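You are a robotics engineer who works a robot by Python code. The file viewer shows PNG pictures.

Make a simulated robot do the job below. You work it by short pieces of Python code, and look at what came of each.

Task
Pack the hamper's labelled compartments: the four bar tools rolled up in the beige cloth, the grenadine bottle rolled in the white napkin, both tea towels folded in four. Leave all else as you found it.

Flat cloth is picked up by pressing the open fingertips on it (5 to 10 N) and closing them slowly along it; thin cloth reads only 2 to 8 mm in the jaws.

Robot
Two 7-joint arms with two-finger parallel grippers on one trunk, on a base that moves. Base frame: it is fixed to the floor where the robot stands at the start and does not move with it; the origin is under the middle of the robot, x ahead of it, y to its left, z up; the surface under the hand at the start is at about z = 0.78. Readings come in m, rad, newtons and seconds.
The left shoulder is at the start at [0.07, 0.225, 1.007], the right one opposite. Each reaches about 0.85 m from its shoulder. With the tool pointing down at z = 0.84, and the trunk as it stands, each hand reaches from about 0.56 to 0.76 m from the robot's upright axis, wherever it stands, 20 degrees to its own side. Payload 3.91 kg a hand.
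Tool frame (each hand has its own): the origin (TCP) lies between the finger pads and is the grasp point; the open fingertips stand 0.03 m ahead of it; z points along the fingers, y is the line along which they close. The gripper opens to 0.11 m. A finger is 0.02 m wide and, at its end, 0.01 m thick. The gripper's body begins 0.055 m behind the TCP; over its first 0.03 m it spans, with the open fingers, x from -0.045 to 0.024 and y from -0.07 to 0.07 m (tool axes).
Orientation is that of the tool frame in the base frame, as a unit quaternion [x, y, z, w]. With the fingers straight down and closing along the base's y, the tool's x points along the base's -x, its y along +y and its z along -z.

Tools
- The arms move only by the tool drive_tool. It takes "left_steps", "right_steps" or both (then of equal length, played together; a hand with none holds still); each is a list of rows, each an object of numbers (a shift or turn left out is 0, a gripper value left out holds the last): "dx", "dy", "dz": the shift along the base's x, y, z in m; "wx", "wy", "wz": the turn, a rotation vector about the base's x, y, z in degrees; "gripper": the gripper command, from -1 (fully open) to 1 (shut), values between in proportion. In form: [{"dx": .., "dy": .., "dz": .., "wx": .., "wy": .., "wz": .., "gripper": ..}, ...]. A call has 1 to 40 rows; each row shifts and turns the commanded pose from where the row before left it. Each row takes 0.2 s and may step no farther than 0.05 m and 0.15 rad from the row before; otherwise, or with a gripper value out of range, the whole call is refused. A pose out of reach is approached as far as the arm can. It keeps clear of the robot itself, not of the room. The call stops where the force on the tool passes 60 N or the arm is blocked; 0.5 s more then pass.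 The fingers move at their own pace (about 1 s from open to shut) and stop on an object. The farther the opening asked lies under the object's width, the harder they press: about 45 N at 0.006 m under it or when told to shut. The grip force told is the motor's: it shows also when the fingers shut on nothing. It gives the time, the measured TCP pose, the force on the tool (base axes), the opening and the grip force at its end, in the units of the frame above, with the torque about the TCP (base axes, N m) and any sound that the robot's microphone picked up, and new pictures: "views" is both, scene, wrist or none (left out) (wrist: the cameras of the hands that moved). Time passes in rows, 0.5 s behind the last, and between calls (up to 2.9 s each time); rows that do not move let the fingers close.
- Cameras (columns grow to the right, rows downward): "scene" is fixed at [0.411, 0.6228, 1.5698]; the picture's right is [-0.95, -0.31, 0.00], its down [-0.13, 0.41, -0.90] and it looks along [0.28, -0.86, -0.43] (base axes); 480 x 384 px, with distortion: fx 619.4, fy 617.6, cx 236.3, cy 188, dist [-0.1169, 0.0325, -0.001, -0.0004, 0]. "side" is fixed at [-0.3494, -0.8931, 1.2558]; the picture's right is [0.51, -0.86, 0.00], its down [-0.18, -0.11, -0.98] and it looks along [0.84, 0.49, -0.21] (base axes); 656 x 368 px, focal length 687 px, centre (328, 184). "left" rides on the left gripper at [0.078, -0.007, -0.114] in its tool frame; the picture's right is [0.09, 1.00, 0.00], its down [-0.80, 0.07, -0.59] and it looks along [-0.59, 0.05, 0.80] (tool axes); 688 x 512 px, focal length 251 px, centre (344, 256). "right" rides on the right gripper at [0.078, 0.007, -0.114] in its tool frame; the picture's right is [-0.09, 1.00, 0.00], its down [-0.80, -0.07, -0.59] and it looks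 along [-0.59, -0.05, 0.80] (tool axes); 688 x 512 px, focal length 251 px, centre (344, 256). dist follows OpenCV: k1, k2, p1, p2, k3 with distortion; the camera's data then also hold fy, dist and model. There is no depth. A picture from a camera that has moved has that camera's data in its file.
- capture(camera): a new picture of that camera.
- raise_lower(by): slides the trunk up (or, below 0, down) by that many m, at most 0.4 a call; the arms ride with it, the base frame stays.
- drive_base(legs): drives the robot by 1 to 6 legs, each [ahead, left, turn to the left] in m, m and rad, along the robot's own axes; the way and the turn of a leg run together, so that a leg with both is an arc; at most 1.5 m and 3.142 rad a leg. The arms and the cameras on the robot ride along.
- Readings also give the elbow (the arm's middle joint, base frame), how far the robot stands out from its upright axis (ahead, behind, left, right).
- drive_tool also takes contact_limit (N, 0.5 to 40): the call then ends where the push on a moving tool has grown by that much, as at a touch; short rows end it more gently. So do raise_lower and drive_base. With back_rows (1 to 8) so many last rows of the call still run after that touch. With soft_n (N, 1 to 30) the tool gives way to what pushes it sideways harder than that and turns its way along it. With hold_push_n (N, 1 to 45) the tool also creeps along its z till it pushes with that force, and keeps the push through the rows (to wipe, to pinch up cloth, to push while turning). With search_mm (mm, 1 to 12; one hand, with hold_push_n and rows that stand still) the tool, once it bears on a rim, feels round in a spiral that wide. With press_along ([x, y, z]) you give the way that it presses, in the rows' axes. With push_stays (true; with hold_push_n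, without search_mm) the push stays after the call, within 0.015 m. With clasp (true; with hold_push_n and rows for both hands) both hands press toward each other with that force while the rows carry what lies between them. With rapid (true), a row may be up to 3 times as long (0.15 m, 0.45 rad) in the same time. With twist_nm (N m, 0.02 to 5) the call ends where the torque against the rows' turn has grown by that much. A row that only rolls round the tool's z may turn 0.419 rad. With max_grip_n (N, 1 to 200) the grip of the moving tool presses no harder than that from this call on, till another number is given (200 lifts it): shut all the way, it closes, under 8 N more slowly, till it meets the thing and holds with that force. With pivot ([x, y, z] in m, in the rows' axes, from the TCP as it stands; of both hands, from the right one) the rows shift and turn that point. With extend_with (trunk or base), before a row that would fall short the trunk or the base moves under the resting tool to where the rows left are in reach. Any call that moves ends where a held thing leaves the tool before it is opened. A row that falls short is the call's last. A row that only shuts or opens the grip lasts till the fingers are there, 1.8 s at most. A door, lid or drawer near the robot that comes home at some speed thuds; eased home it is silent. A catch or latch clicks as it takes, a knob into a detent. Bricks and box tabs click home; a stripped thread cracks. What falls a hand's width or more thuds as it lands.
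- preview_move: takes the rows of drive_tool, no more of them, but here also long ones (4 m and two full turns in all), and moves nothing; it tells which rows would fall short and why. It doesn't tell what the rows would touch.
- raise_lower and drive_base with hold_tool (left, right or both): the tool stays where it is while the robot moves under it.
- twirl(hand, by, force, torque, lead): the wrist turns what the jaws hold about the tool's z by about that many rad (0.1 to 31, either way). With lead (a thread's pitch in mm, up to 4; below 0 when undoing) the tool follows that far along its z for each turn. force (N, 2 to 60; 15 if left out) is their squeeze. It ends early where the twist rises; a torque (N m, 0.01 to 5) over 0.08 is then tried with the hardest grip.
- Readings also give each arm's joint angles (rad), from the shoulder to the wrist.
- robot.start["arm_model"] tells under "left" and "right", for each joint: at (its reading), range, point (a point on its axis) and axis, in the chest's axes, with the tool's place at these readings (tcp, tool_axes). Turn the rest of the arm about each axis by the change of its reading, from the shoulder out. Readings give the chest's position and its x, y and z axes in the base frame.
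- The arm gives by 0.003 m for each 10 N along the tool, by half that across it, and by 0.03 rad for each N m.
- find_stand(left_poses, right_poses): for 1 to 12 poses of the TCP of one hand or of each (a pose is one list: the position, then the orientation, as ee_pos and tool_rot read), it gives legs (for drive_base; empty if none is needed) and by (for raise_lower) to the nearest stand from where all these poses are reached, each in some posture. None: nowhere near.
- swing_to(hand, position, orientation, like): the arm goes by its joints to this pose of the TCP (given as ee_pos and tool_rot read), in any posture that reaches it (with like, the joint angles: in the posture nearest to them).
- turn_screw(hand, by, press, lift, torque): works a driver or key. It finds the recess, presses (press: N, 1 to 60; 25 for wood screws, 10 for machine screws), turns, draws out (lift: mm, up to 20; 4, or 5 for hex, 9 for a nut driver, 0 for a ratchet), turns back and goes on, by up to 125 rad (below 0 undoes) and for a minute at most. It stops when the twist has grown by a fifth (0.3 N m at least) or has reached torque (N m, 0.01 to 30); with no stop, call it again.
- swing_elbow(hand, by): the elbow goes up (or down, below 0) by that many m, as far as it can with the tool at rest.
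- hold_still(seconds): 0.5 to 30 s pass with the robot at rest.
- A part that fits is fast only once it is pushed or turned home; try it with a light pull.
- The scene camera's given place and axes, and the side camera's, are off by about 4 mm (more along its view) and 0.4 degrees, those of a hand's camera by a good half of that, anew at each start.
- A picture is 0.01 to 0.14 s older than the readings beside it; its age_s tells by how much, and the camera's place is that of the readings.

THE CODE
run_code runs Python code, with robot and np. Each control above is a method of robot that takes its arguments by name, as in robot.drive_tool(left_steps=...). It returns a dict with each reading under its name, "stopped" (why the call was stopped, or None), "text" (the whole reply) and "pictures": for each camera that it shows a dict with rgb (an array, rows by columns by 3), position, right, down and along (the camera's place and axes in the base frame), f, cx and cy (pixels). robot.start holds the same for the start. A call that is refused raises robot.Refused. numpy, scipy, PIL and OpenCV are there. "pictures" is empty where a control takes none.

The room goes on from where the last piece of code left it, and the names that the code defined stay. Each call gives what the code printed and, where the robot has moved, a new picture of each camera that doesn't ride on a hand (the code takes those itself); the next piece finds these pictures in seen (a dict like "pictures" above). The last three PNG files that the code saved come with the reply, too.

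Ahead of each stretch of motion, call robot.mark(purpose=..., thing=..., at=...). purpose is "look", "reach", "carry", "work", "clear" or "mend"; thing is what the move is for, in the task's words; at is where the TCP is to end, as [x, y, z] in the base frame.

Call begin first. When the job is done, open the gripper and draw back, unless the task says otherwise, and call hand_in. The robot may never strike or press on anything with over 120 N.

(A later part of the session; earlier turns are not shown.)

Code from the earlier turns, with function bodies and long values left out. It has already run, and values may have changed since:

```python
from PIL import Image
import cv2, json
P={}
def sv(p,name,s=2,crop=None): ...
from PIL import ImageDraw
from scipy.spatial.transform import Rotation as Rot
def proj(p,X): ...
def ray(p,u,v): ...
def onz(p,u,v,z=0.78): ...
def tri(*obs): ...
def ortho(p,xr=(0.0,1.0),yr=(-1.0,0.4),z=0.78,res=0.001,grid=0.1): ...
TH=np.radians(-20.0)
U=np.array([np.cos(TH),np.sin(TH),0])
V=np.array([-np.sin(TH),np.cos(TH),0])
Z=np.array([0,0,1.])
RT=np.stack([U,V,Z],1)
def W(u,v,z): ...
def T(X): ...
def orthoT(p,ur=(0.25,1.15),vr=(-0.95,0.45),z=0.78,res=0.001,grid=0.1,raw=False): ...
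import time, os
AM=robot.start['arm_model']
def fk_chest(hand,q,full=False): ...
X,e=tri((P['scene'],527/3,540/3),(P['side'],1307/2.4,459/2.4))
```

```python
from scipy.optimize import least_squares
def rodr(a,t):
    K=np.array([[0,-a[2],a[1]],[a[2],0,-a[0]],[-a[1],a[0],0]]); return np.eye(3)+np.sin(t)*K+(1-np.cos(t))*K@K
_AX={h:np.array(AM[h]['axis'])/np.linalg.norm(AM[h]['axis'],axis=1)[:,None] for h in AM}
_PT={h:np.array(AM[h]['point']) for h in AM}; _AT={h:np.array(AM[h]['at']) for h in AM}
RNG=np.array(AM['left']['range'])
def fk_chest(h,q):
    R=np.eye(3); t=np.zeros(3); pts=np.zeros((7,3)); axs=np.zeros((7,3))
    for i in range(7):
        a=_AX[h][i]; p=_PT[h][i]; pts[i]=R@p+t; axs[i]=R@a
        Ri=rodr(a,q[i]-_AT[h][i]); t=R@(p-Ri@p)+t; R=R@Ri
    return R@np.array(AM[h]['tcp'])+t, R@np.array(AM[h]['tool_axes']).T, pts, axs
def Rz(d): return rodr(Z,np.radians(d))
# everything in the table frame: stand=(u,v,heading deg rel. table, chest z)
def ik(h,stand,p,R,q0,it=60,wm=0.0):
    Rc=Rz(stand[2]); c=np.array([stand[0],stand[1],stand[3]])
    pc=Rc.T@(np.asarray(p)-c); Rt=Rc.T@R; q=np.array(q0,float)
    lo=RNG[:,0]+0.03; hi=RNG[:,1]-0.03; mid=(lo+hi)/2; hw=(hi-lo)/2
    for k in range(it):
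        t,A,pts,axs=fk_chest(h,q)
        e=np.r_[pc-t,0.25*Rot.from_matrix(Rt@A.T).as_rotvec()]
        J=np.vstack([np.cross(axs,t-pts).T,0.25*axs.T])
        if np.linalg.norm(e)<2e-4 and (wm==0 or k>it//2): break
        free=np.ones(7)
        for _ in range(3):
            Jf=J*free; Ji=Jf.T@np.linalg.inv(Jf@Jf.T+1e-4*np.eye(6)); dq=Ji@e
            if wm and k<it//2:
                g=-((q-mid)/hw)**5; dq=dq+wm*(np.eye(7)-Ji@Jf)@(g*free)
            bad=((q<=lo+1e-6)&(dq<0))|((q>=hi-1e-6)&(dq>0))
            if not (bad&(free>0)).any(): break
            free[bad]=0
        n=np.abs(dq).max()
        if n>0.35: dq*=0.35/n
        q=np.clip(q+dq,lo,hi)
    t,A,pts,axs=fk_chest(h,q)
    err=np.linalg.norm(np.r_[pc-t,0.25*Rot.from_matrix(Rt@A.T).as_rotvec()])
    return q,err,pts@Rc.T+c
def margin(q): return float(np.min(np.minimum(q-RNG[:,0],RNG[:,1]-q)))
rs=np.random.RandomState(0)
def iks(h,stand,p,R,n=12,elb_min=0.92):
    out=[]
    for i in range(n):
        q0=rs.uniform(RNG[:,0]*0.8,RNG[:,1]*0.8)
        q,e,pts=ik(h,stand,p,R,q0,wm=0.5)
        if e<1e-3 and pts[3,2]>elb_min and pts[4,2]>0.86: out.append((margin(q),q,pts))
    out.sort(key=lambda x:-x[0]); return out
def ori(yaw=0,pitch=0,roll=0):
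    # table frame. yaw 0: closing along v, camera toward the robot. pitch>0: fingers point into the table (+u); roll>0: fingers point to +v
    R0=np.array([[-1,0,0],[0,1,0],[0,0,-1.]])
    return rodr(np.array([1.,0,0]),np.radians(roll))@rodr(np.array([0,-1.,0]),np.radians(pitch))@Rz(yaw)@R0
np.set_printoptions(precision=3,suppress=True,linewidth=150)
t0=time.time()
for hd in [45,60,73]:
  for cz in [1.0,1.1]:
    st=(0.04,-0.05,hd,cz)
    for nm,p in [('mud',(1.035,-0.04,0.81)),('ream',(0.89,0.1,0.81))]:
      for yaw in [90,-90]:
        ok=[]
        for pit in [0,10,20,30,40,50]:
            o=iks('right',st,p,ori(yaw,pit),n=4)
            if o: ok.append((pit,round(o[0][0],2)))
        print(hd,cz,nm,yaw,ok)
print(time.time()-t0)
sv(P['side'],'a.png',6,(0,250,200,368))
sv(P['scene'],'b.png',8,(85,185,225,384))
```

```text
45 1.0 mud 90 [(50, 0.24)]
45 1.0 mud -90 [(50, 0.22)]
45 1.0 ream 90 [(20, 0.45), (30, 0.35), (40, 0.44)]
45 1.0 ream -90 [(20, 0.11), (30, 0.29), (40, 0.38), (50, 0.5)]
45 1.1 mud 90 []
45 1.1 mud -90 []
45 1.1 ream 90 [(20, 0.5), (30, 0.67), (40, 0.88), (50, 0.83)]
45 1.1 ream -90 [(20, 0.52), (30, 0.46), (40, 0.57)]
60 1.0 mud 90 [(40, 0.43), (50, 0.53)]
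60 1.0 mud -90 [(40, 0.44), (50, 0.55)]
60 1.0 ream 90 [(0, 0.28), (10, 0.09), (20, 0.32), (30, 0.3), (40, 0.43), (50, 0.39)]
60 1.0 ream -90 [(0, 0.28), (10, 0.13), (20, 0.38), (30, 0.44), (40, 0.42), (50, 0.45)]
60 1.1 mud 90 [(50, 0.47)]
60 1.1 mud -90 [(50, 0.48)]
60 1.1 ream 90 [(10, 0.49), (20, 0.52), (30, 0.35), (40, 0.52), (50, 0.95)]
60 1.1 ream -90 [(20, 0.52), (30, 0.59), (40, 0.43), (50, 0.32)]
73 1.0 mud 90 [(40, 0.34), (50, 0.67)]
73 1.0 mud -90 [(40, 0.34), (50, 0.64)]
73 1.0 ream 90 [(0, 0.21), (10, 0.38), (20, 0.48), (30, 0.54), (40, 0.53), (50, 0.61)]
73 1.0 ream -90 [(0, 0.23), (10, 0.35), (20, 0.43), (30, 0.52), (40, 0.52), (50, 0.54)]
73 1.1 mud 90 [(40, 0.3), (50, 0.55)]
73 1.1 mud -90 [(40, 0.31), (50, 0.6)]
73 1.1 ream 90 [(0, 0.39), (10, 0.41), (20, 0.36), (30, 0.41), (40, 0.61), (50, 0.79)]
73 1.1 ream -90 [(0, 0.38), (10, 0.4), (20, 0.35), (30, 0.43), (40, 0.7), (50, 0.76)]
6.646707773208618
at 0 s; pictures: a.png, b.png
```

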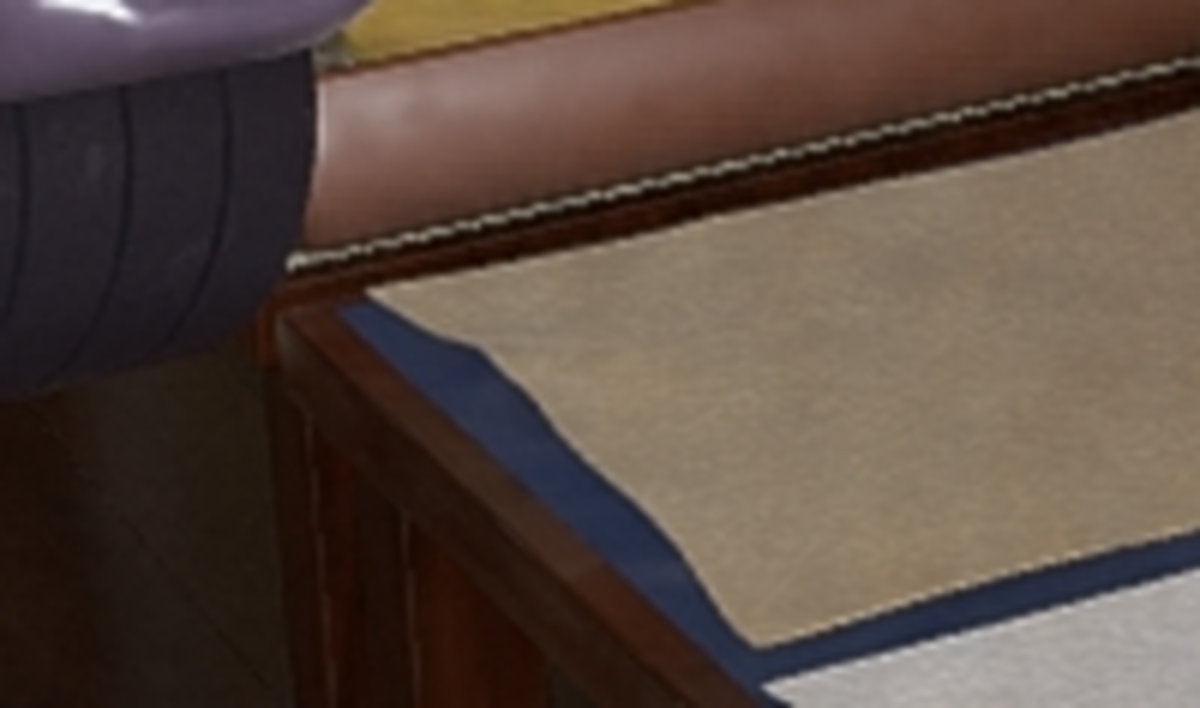

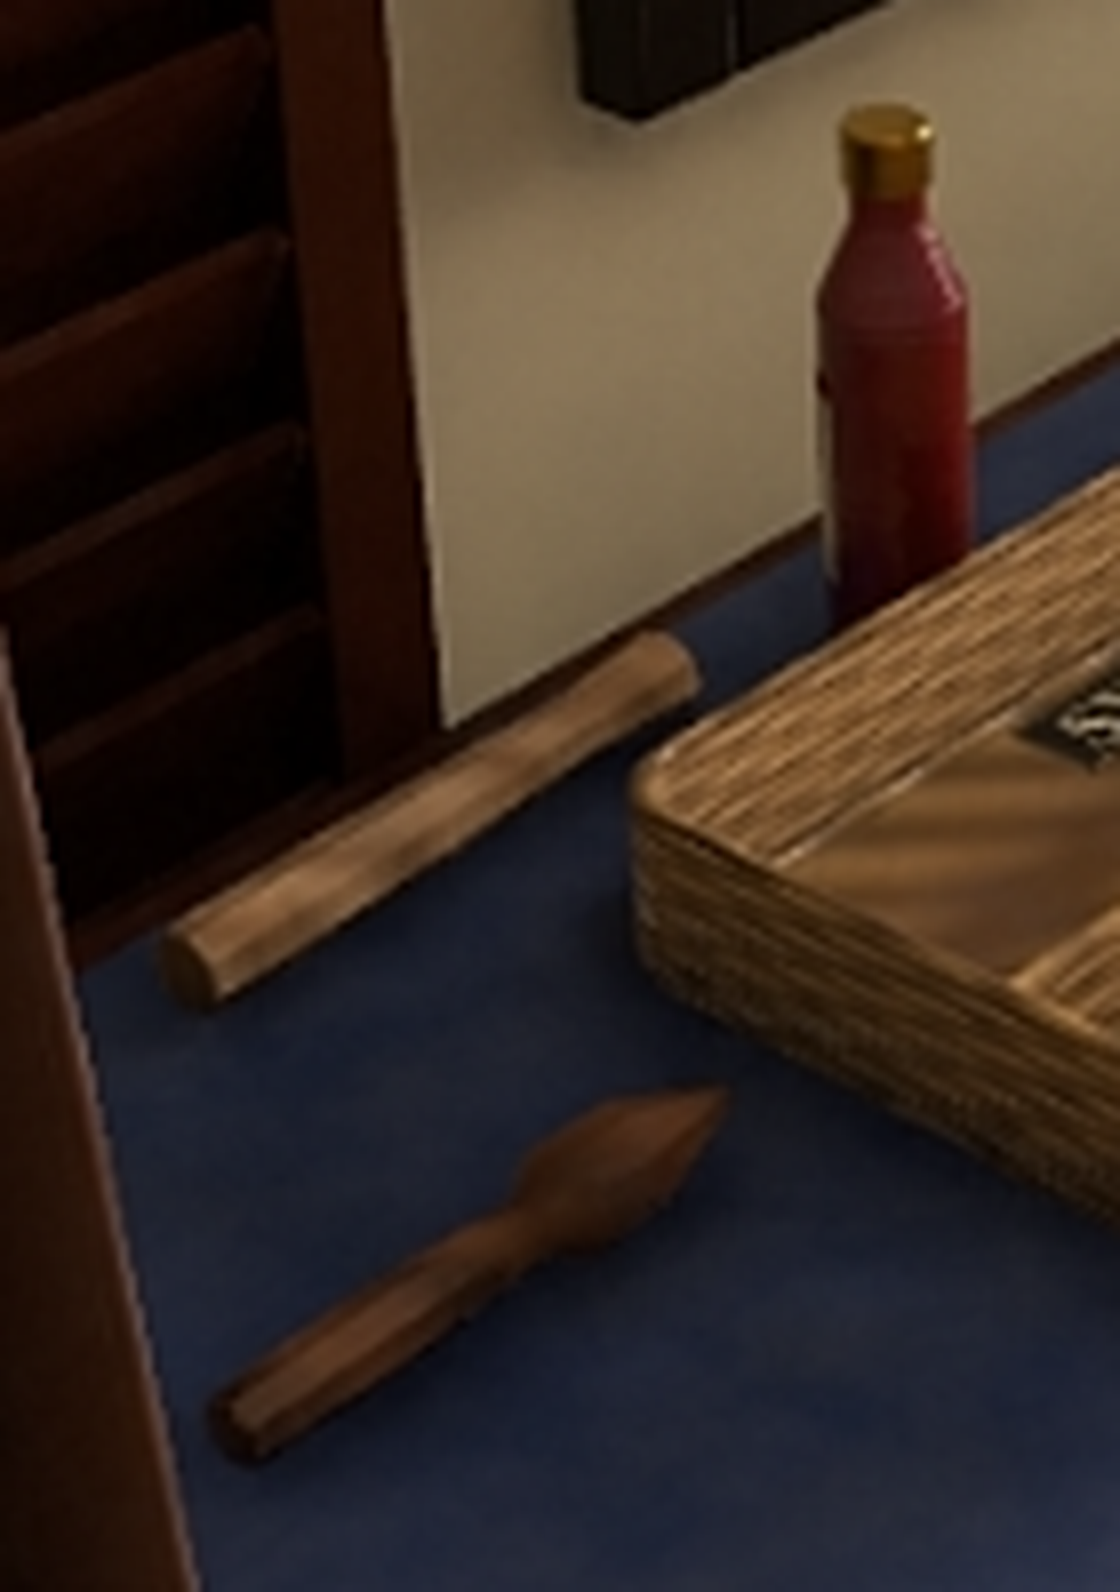

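```python
S=P['scene']
def sp(x,y,z,crop=(85,185),s=8,p=None): return T(onz(p or S,crop[0]+x/s,crop[1]+y/s,z))
print('muddler ends',sp(190,968,0.792),sp(668,662,0.792))
print('reamer',sp(238,1425,0.79),sp(525,1235,0.795),sp(610,1165,0.798),sp(728,1092,0.80))
print('hamper corner', sp(640,790,0.842))
for z in [0.1,0.2,0.3]:
    print('base',z,[onz(P['left'],u/2,v/2,z)[:2] for u,v in [(634,3),(697,68),(790,76),(868,38),(900,5)]])
def quatW(Rt): return Rot.from_matrix(RT@Rt).as_quat()
def poseW(p,Rt): return list(W(*p))+list(quatW(Rt))
for pit in [15,25,35]:
    r=robot.find_stand(right_poses=[poseW((1.045-0.025*np.sin(np.radians(pit)),0.015,0.815),ori(90,pit))])
    print(pit,r.get('text'))
for cz in [1.2,1.3,1.4]:
  st=(0.03,0.08,0,cz)
  for h,yaw,v in [('left',-90,0.18),('right',90,0.04)]:
    res=[]
    for u,pit in [(0.37,0),(0.46,35),(0.48,0),(0.5,-30),(0.5,-50),(0.5,-65),(0.5,60)]:
        o=iks(h,st,(u,v,0.81),ori(yaw,pit),n=6)
        res.append((u,pit,round(o[0][0],2) if o else None))
    print(cz,h,res)
```

```text
muddler ends [1.043 0.059 0.792] [ 1.049 -0.128  0.792]
reamer [0.9  0.17 0.79] [0.893 0.083 0.795] [0.893 0.053 0.798] [0.889 0.016 0.8  ]
hamper corner [ 0.955 -0.024  0.842]
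base 0.1 [array([ 0.191, -0.185]), array([ 0.258, -0.079]), array([0.255, 0.077]), array([0.198, 0.193]), array([0.156, 0.232])]
base 0.2 [array([ 0.206, -0.176]), array([ 0.267, -0.079]), array([0.264, 0.062]), array([0.212, 0.168]), array([0.174, 0.203])]
base 0.3 [array([ 0.221, -0.167]), array([ 0.276, -0.08 ]), array([0.273, 0.047]), array([0.227, 0.142]), array([0.193, 0.174])]
15 legs: [[0.225, -0.15, 0.0], [0.0, 0.0, 0.524]]
by: 0.0
25 legs: [[0.225, -0.15, 0.0], [0.0, 0.0, 0.524]]
by: 0.0
35 legs: [[0.225, -0.15, 0.0], [0.0, 0.0, 0.262]]
by: 0.0
1.2 left [(0.37, 0, None), (0.46, 35, 0.45), (0.48, 0, 0.27), (0.5, -30, 0.19), (0.5, -50, None), (0.5, -65, None), (0.5, 60, 0.58)]
1.2 right [(0.37, 0, 0.29), (0.46, 35, 0.56), (0.48, 0, None), (0.5, -30, 0.16), (0.5, -50, None), (0.5, -65, None), (0.5, 60, 0.37)]
1.3 left [(0.37, 0, 0.4), (0.46, 35, 0.71), (0.48, 0, 0.31), (0.5, -30, 0.14), (0.5, -50, None), (0.5, -65, None), (0.5, 60, 0.7)]
1.3 right [(0.37, 0, 0.38), (0.46, 35, 0.78), (0.48, 0, 0.32), (0.5, -30, 0.12), (0.5, -50, None), (0.5, -65, None), (0.5, 60, 0.6)]
1.4 left [(0.37, 0, 0.52), (0.46, 35, 0.9), (0.48, 0, 0.46), (0.5, -30, None), (0.5, -50, None), (0.5, -65, None), (0.5, 60, 0.61)]
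1.4 right [(0.37, 0, 0.44), (0.46, 35, 0.81), (0.48, 0, 0.43), (0.5, -30, None), (0.5, -50, None), (0.5, -65, None), (0.5, 60, 0.59)]
at 0 s; pictures: scene, side
```

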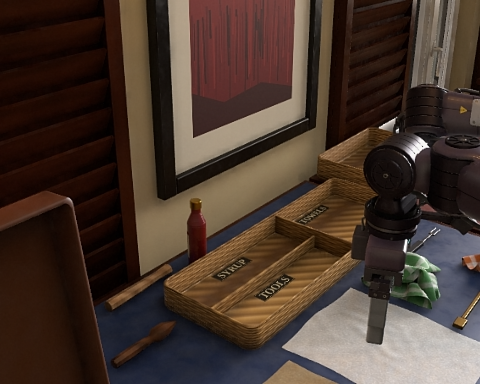

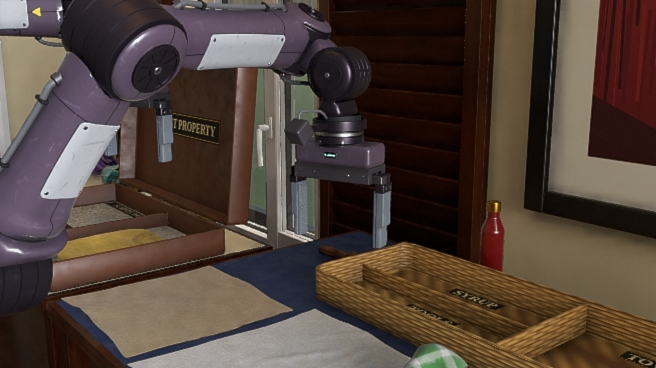

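```python
from scipy.interpolate import PchipInterpolator
from scipy.spatial.transform import Slerp
L=dict(robot.start); LOG=[]
GR={'left':-1.0,'right':-1.0}
def upd(r):
    for k,v in r.items():
        if k!='pictures': L[k]=v
    return r
def cur(h):
    return T(L[h+'_ee_pos']), RT.T@Rot.from_quat(L[h+'_tool_rot']).as_matrix()
def stand():
    x,y,hd=L['robot x, y, heading']; c=T(L['chest position'])
    return (c[0],c[1],np.degrees(hd-TH),c[2])
def g_of(w): return float(np.clip(1-2*w/0.11,-1,1))
def show(r=None,hands=('left','right')):
    if r is not None and r.get('stopped'): print('STOPPED:',r['stopped'])
    for h in hands:
        p,R=cur(h)
        print(h,'p',np.round(p,4),'z',R[:,2],'y',R[:,1],'F',T(L[h+'_contact_force']).round(1),'w',L[h+'_gripper_width'],'g',L[h+'_grasp_force'],'q',np.array(L[h+'_joint angles']).round(2),'elb',T(L[h+'_elbow']))
    print('stand',np.round(stand(),3),'t',L['time_s'])
    if r is not None:
        std=('time_s','left_','right_','trunk travel','robot x','stands out','chest ')
        ex=[l for l in r['text'].split('\n') if not l.startswith(std)]
        if ex: print('  >>',' | '.join(ex))
def plan(paths,v=0.04,w=0.12,start=None,ease=True):
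    """paths: {hand:[(pos,R,width or None[,slow factor]),...]} same number of waypoints. returns rows and poses"""
    hs=list(paths); n=len(paths[hs[0]]); K={}
    for h in hs:
        p,R=(start[h] if start and h in start else cur(h)); g=GR[h]
        ps=[np.array(p,float)]; Rs=[R]; gs=[g]
        for wp in paths[h]:
            ps.append(np.array(wp[0],float) if wp[0] is not None else ps[-1]); Rs.append(wp[1] if wp[1] is not None else Rs[-1])
            gs.append(g_of(wp[2]) if len(wp)>2 and wp[2] is not None else gs[-1])
        K[h]=(np.array(ps),Rs,np.array(gs))
    dur=[]
    for i in range(n):
        d=0.3
        for h in hs:
            ps,Rs,gs=K[h]; wp=paths[h][i]; sl=wp[3] if len(wp)>3 else 1
            d=max(d,sl*np.linalg.norm(ps[i+1]-ps[i])/v,sl*Rot.from_matrix(Rs[i+1]@Rs[i].T).magnitude()/w,abs(gs[i+1]-gs[i])/0.4)
        dur.append(d)
    s=np.r_[0,np.cumsum(dur)]; N=int(np.ceil(s[-1]+(2 if ease else 0)))
    while True:
        tt=np.linspace(0,1,N+1)
        if ease and N>=4:
            a=min(2.0/N,0.5); vel=np.minimum(np.minimum((tt[:-1]+0.5/N)/a,(1-tt[:-1]-0.5/N)/a),1); ss=np.r_[0,np.cumsum(vel)]; ss=ss/ss[-1]*s[-1]
        else: ss=tt*s[-1]
        ss=np.clip(ss,0,s[-1]); rows={}; poses={}; ok=True
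        for h in hs:
            ps,Rs,gs=K[h]
            Pp=PchipInterpolator(s,ps)(ss); Rr=Slerp(s,Rot.from_matrix(np.array(Rs)))(ss); G=np.interp(ss,s,gs)
            rows[h]=[]; poses[h]=[(Pp[i],Rr[i].as_matrix()) for i in range(N+1)]
            for i in range(N):
                d=RT@(Pp[i+1]-Pp[i]); rv=RT@(Rr[i+1]*Rr[i].inv()).as_rotvec()
                if np.linalg.norm(d)>0.0495 or np.linalg.norm(rv)>0.148: ok=False
                row=dict(zip(('dx','dy','dz','wx','wy','wz'),map(float,np.r_[d,np.degrees(rv)])))
                if abs(G[i+1]-G[i])>1e-6: row['gripper']=float(G[i+1])
                rows[h].append(row)
        if ok: break
        N+=1
    return rows,poses
def drive(rows,**kw):
    r=robot.drive_tool(**{h+'_steps':rows[h] for h in rows},**kw); upd(r); LOG.append(r['text'])
    for h in rows:
        for row in rows[h]:
            if 'gripper' in row: GR[h]=row['gripper']
    return r
def go(paths,v=0.04,w=0.12,start=None,ease=True,**kw):
    rows,_=plan(paths,v,w,start,ease); n=len(next(iter(rows.values())))
    for a in range(0,n,40):
        r=drive({h:rows[h][a:a+40] for h in rows},**kw)
        if r['stopped']: break
    show(r,tuple(paths)); return r
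def prev(paths,v=0.04,w=0.12):
    rows,_=plan(paths,v,w); print('rows',len(next(iter(rows.values()))))
    r=robot.preview_move(**{h+'_steps':rows[h][:40] for h in rows}); print(r['text']); return r
def mark(purpose,thing,p): robot.mark(purpose=purpose,thing=thing,at=[float(x) for x in W(*p)])
def cap(c):
    r=robot.capture(camera=c); return r['pictures'][c]
def onv(p,u,v,vv):
    o=T(p['position']); d=T(ray(p,u,v)); return o+d*(vv-o[1])/d[1]
print('lid edge',onv(P['side'],592/2.4,530/2.4,0.33),onv(P['side'],617/2.4,170/2.4,0.33),onv(P['side'],548/2.4,535/2.4,0.33),onv(S,213/3,605/3,0.33),onv(S,328/3,1150/3,0.33),onv(S,145/3,575/3,0.33))
print('front edge',[T(onz(P['side'],x/6,250+y/6,0.778)) for x,y in [(283,322),(560,580),(680,700)]],[T(onz(P['left'],x/2,y/2,0.778)) for x,y in [(600,0),(700,78),(975,258)]])
# pre-grasp pose expressed before the base turn
st1=(0.045,0.0,68.0)
def before(p,R,st_to,st_from):
    Ra=Rz(st_from[2]-st_to[2]); return Ra@(np.array(p)-np.array([st_to[0],st_to[1],0]))+np.array([st_from[0],st_from[1],0]), Ra@R
p0,R0=before((0.88,0.02,0.99),ori(90,28),st1,stand()); print(p0)
r=prev({'right':[(p0,R0,0.04)]}); print(r.keys())
```

```text
lid edge [0.8   0.33  0.837] [0.838 0.33  1.175] [0.752 0.33  0.841] [0.74  0.33  1.239] [0.709 0.33  0.968] [0.786 0.33  1.239]
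front edge [array([0.33 , 0.267, 0.778]), array([0.328, 0.041, 0.778]), array([ 0.325, -0.042,  0.778])] [array([ 0.326, -0.036,  0.778]), array([0.333, 0.035, 0.778]), array([0.338, 0.273, 0.778])]
[ 0.576 -0.609  0.99 ]
rows 10
every row is in reach
dict_keys(['stopped', 'text', 'every row is in reach', 'pictures'])
at 0 s; pictures: scene, side
```

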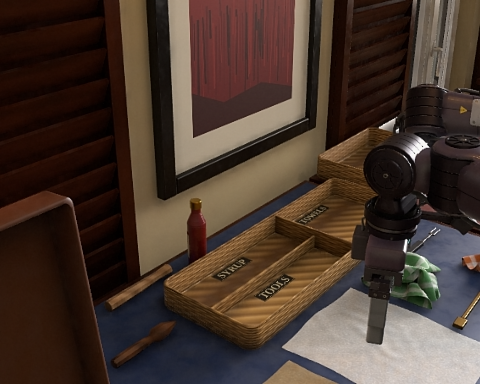

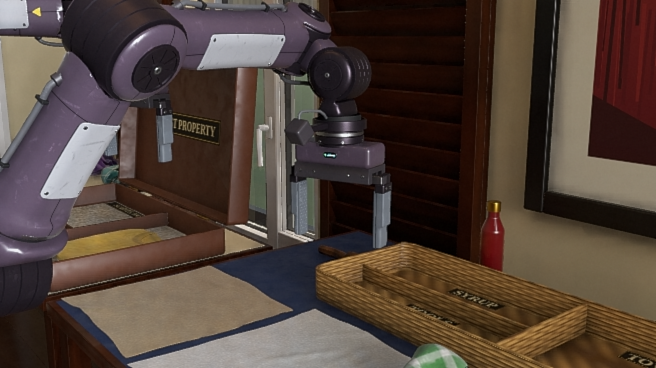

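```python
t0=time.time()
mark('reach','muddler (bar tool)',p0)
r=go({'right':[(p0,R0,0.04)]})
print(time.time()-t0)
R1=cap('right'); S1=cap('scene')
sv(R1,'a.png',2); orthoT(R1,(0.25,0.85),(-0.95,-0.15),res=0.0006).save('b.png'); sv(S1,'c.png',3)
```

```text
right p [ 0.575 -0.609  0.991] z [ 0.316 -0.347 -0.883] y [-0.588  0.658 -0.469] F [-1.8  1.6  0.2] w 0.0395 g 0.2 q [ 0.1   2.33 -0.53  1.24 -1.06  0.48  0.91] elb [ 0.217 -0.401  1.206]
stand [ 0.003 -0.002 19.885  1.007] t 3.5
  >> right joints allow a turn about the tool's z of: [2.269, -4.189]
2.3218343257904053
at 3 s; pictures: scene, side, a.png, b.png, c.png
```

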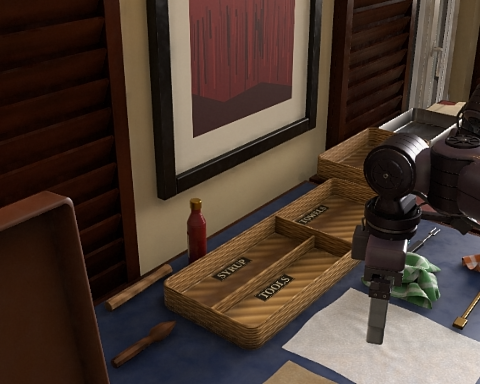

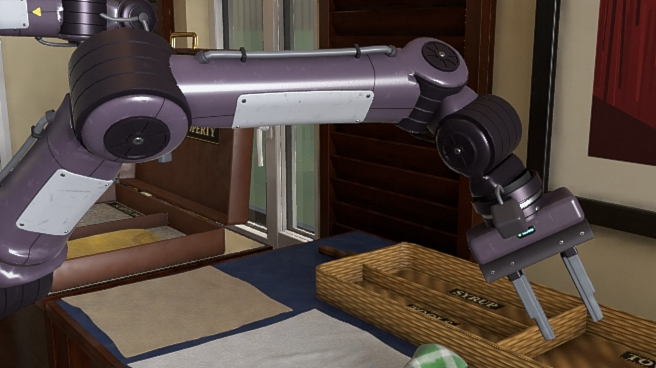

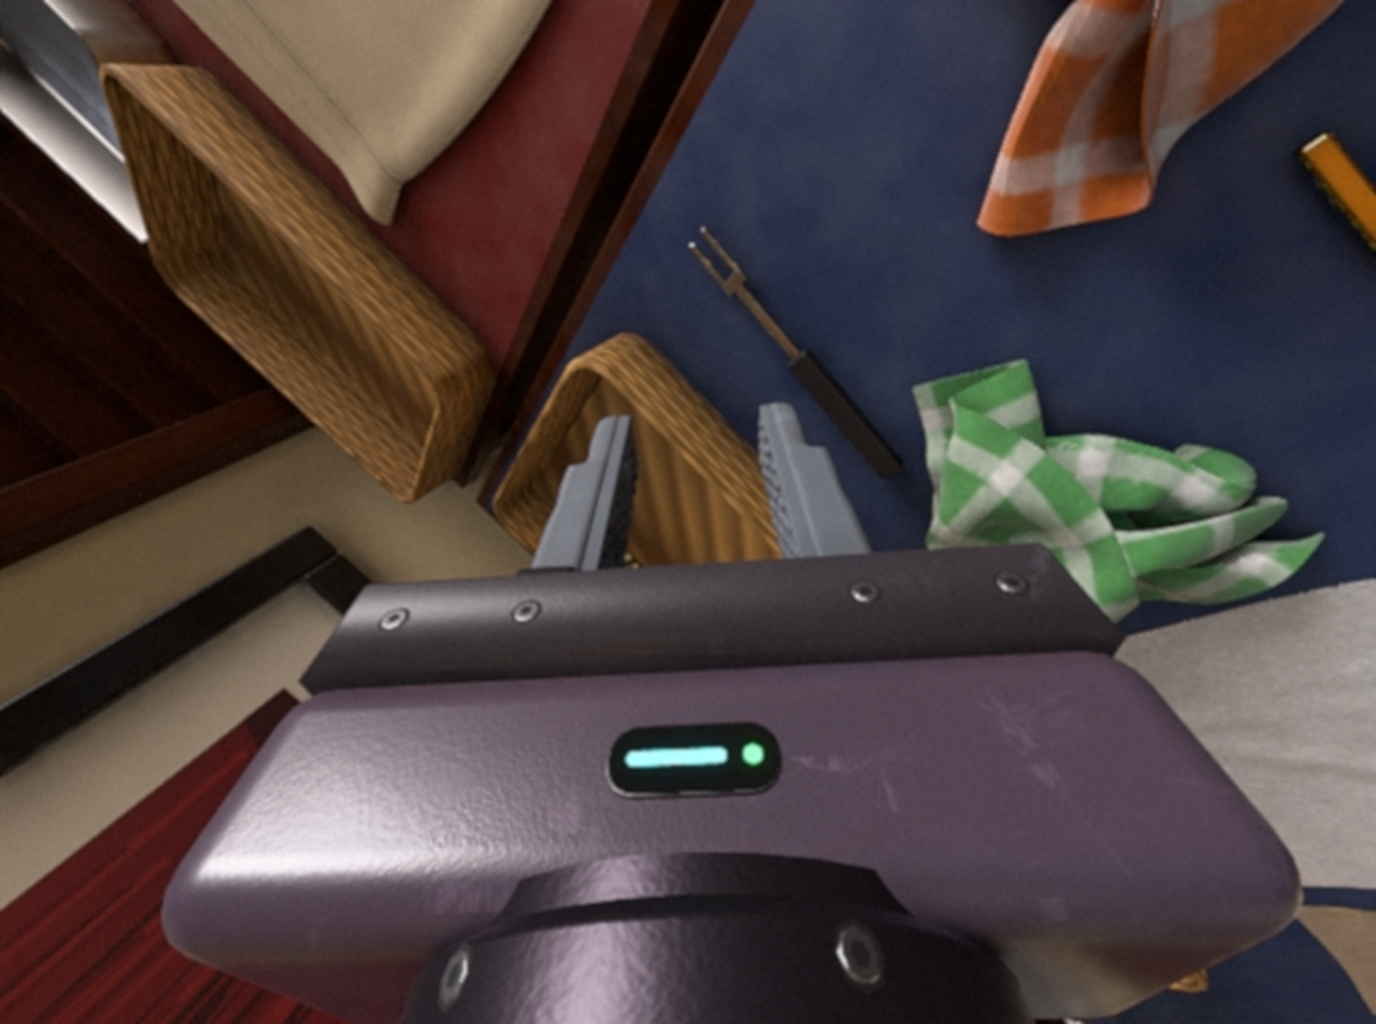

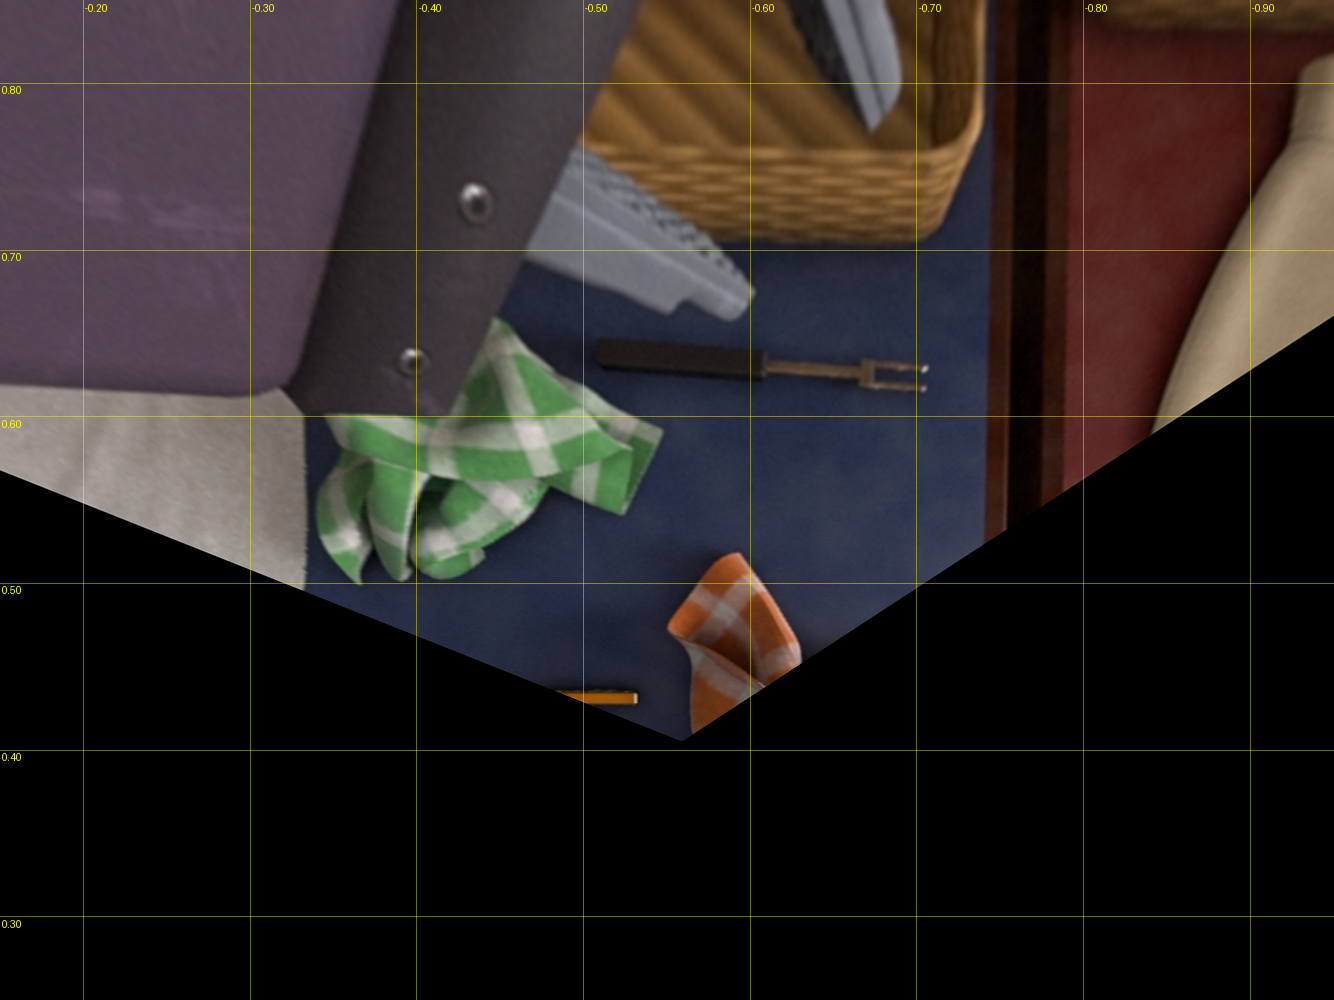

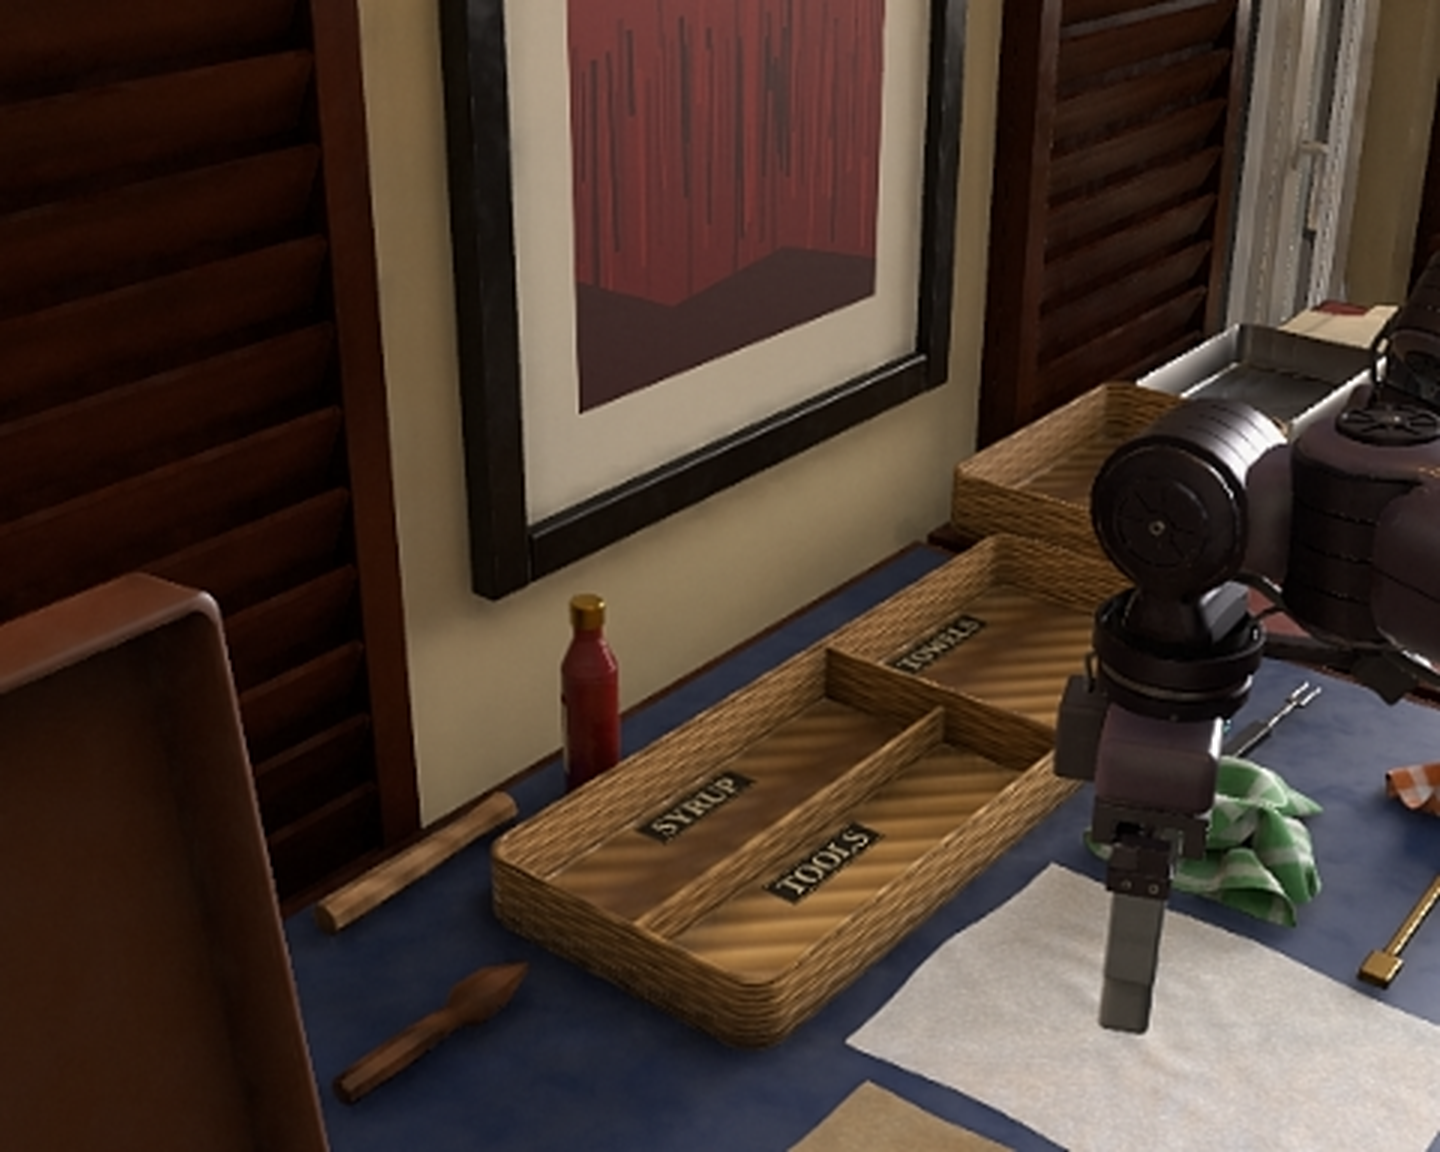

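```python
def leg_to(u,v,hd):
    x,y,h=L['robot x, y, heading']; c=T([x,y,0]); h0=np.degrees(h-TH); th=np.radians(hd-h0)
    d=Rz(-h0)@np.array([u-c[0],v-c[1],0])
    if abs(th)>1e-3:
        M=np.array([[np.sin(th),-(1-np.cos(th))],[1-np.cos(th),np.sin(th)]])/th; d=np.linalg.solve(M,d[:2])
    return [float(d[0]),float(d[1]),float(th)]
def base(legs,**kw):
    r=upd(robot.drive_base(legs=legs,**kw)); show(r); print(L['robot x, y, heading'],L['stands out']); return r
def trunk(by,**kw):
    r=upd(robot.raise_lower(by=float(by),**kw)); show(r); return r
lg=leg_to(0.045,0.03,64); print(lg)
mark('reach','muddler (bar tool)',(0.88,0.0,0.99))
r=base([lg])
R2=cap('right'); L2=cap('left')
sv(R2,'a.png',2); sv(L2,'b.png',2)
```

```text
[0.052299789160755145, -0.007475889771247072, 0.7699448708775051]
left p [0.3   0.39  1.091] z [-0.004 -0.001 -1.   ] y [-0.905  0.426  0.003] F [ 0.4  2.2 -0.2] w 0.1099 g 0.1 q [ 2.88 -0.22 -2.38  1.29 -0.49  1.51 -2.84] elb [-0.023  0.236  1.284]
right p [0.879 0.002 0.991] z [ 0.467 -0.023 -0.884] y [-0.882  0.053 -0.467] F [-2.1 -0.8 -0.2] w 0.0395 g 0.0 q [ 0.1   2.33 -0.53  1.24 -1.06  0.48  0.91] elb [ 0.478 -0.103  1.206]
stand [ 0.046  0.03  64.519  1.007] t 6.3
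[0.0502, 0.0118, 0.777] [0.48, 0.26, 0.29, 0.81]
at 6 s; pictures: scene, side, a.png, b.png
```

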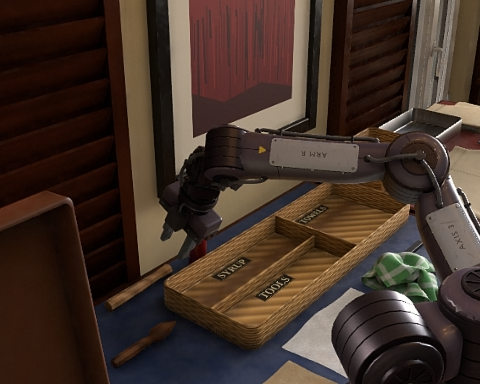

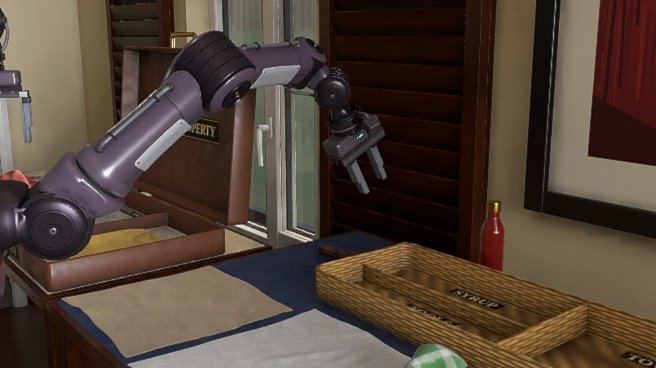

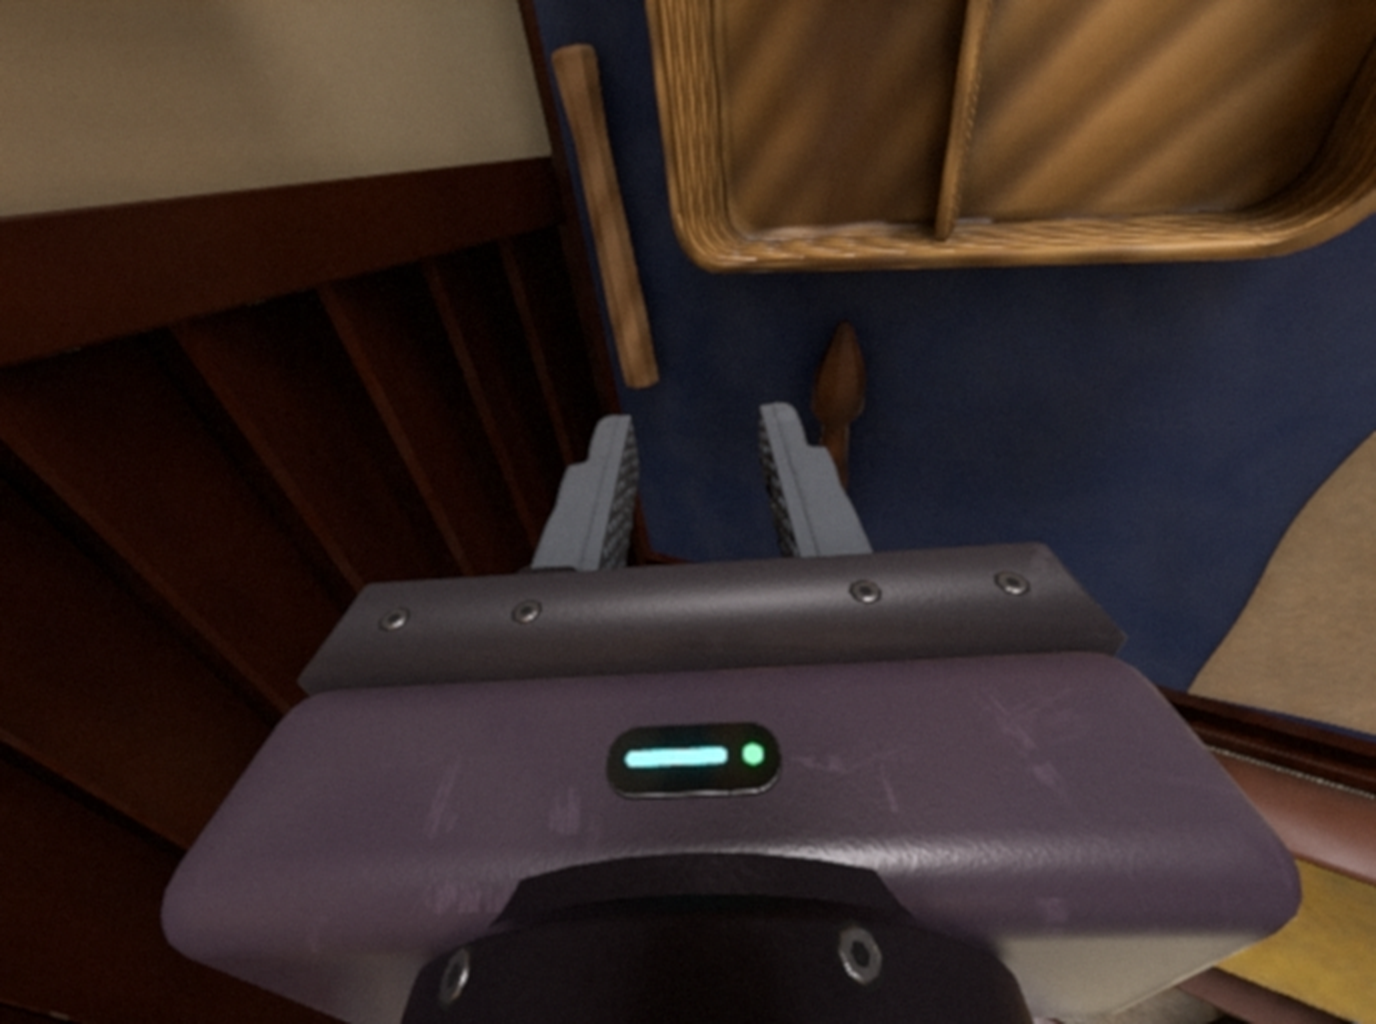

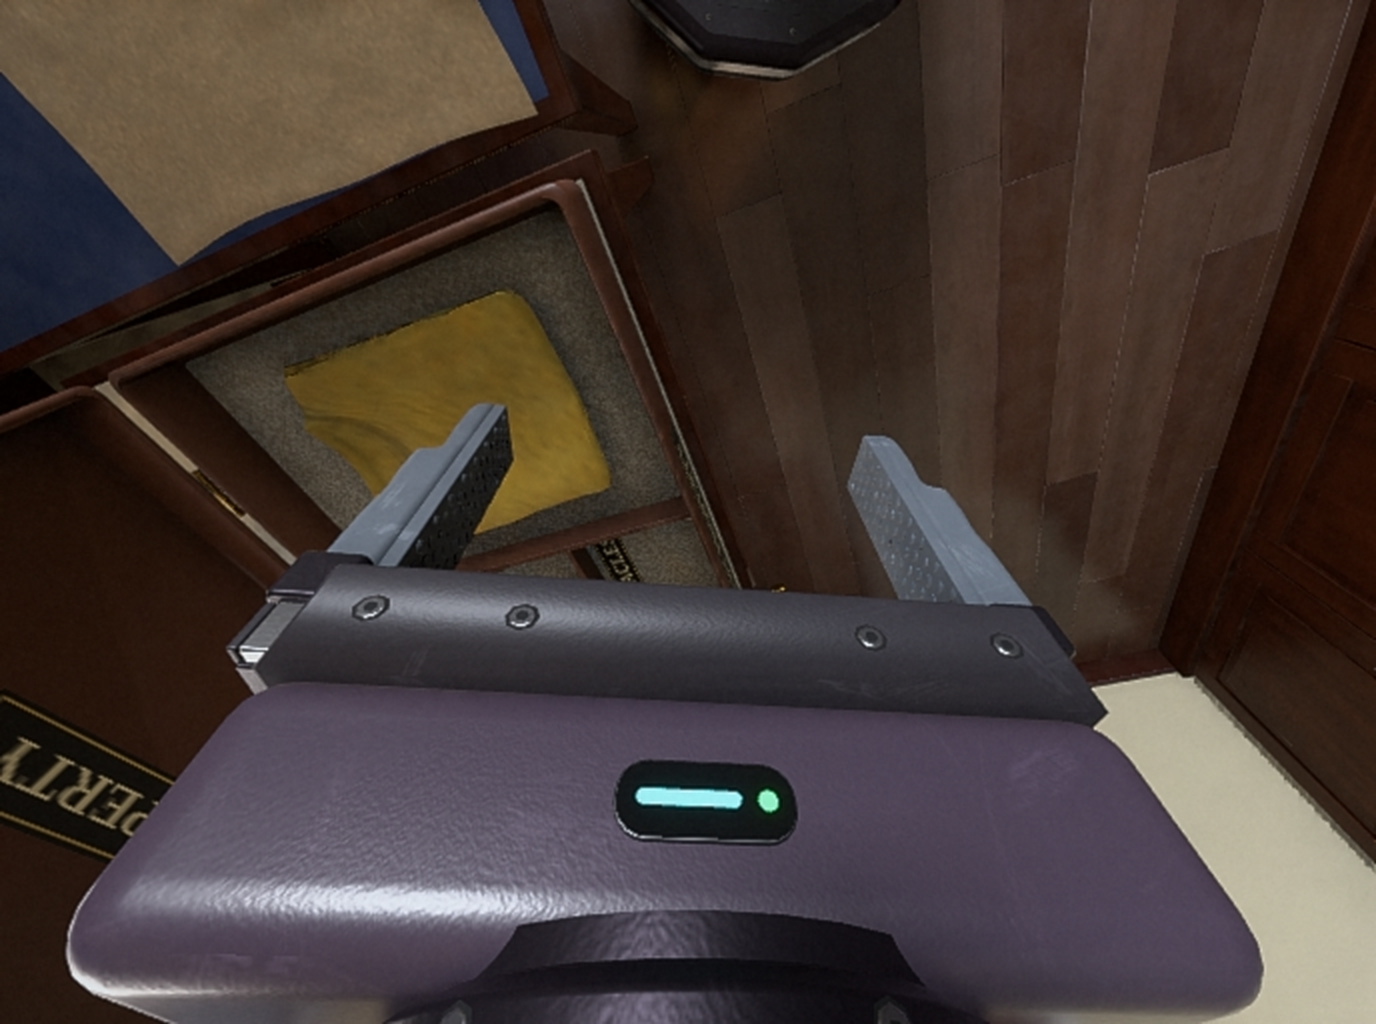

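```python
def bright(p,g=0.55): 
    a=p['rgb'] if isinstance(p,dict) else p
    return (255*(a/255.)**g).astype(np.uint8)
sv(bright(L2),'a.png',6,(230,0,460,130)); sv(bright(seen['side']),'b.png',7,(0,260,190,368))
orthoT(R2,(0.70,1.15),(-0.2,0.25),z=0.791,res=0.0004,grid=0.05).save('c.png')
print('leg foot',T(onz(L2,634/2,127/2,0.0)),T(onz(L2,628/2,101/2,0.0)))
```

```text
leg foot [0.358 0.258 0.   ] [0.353 0.219 0.   ]
at 6 s; pictures: a.png, b.png, c.png
```

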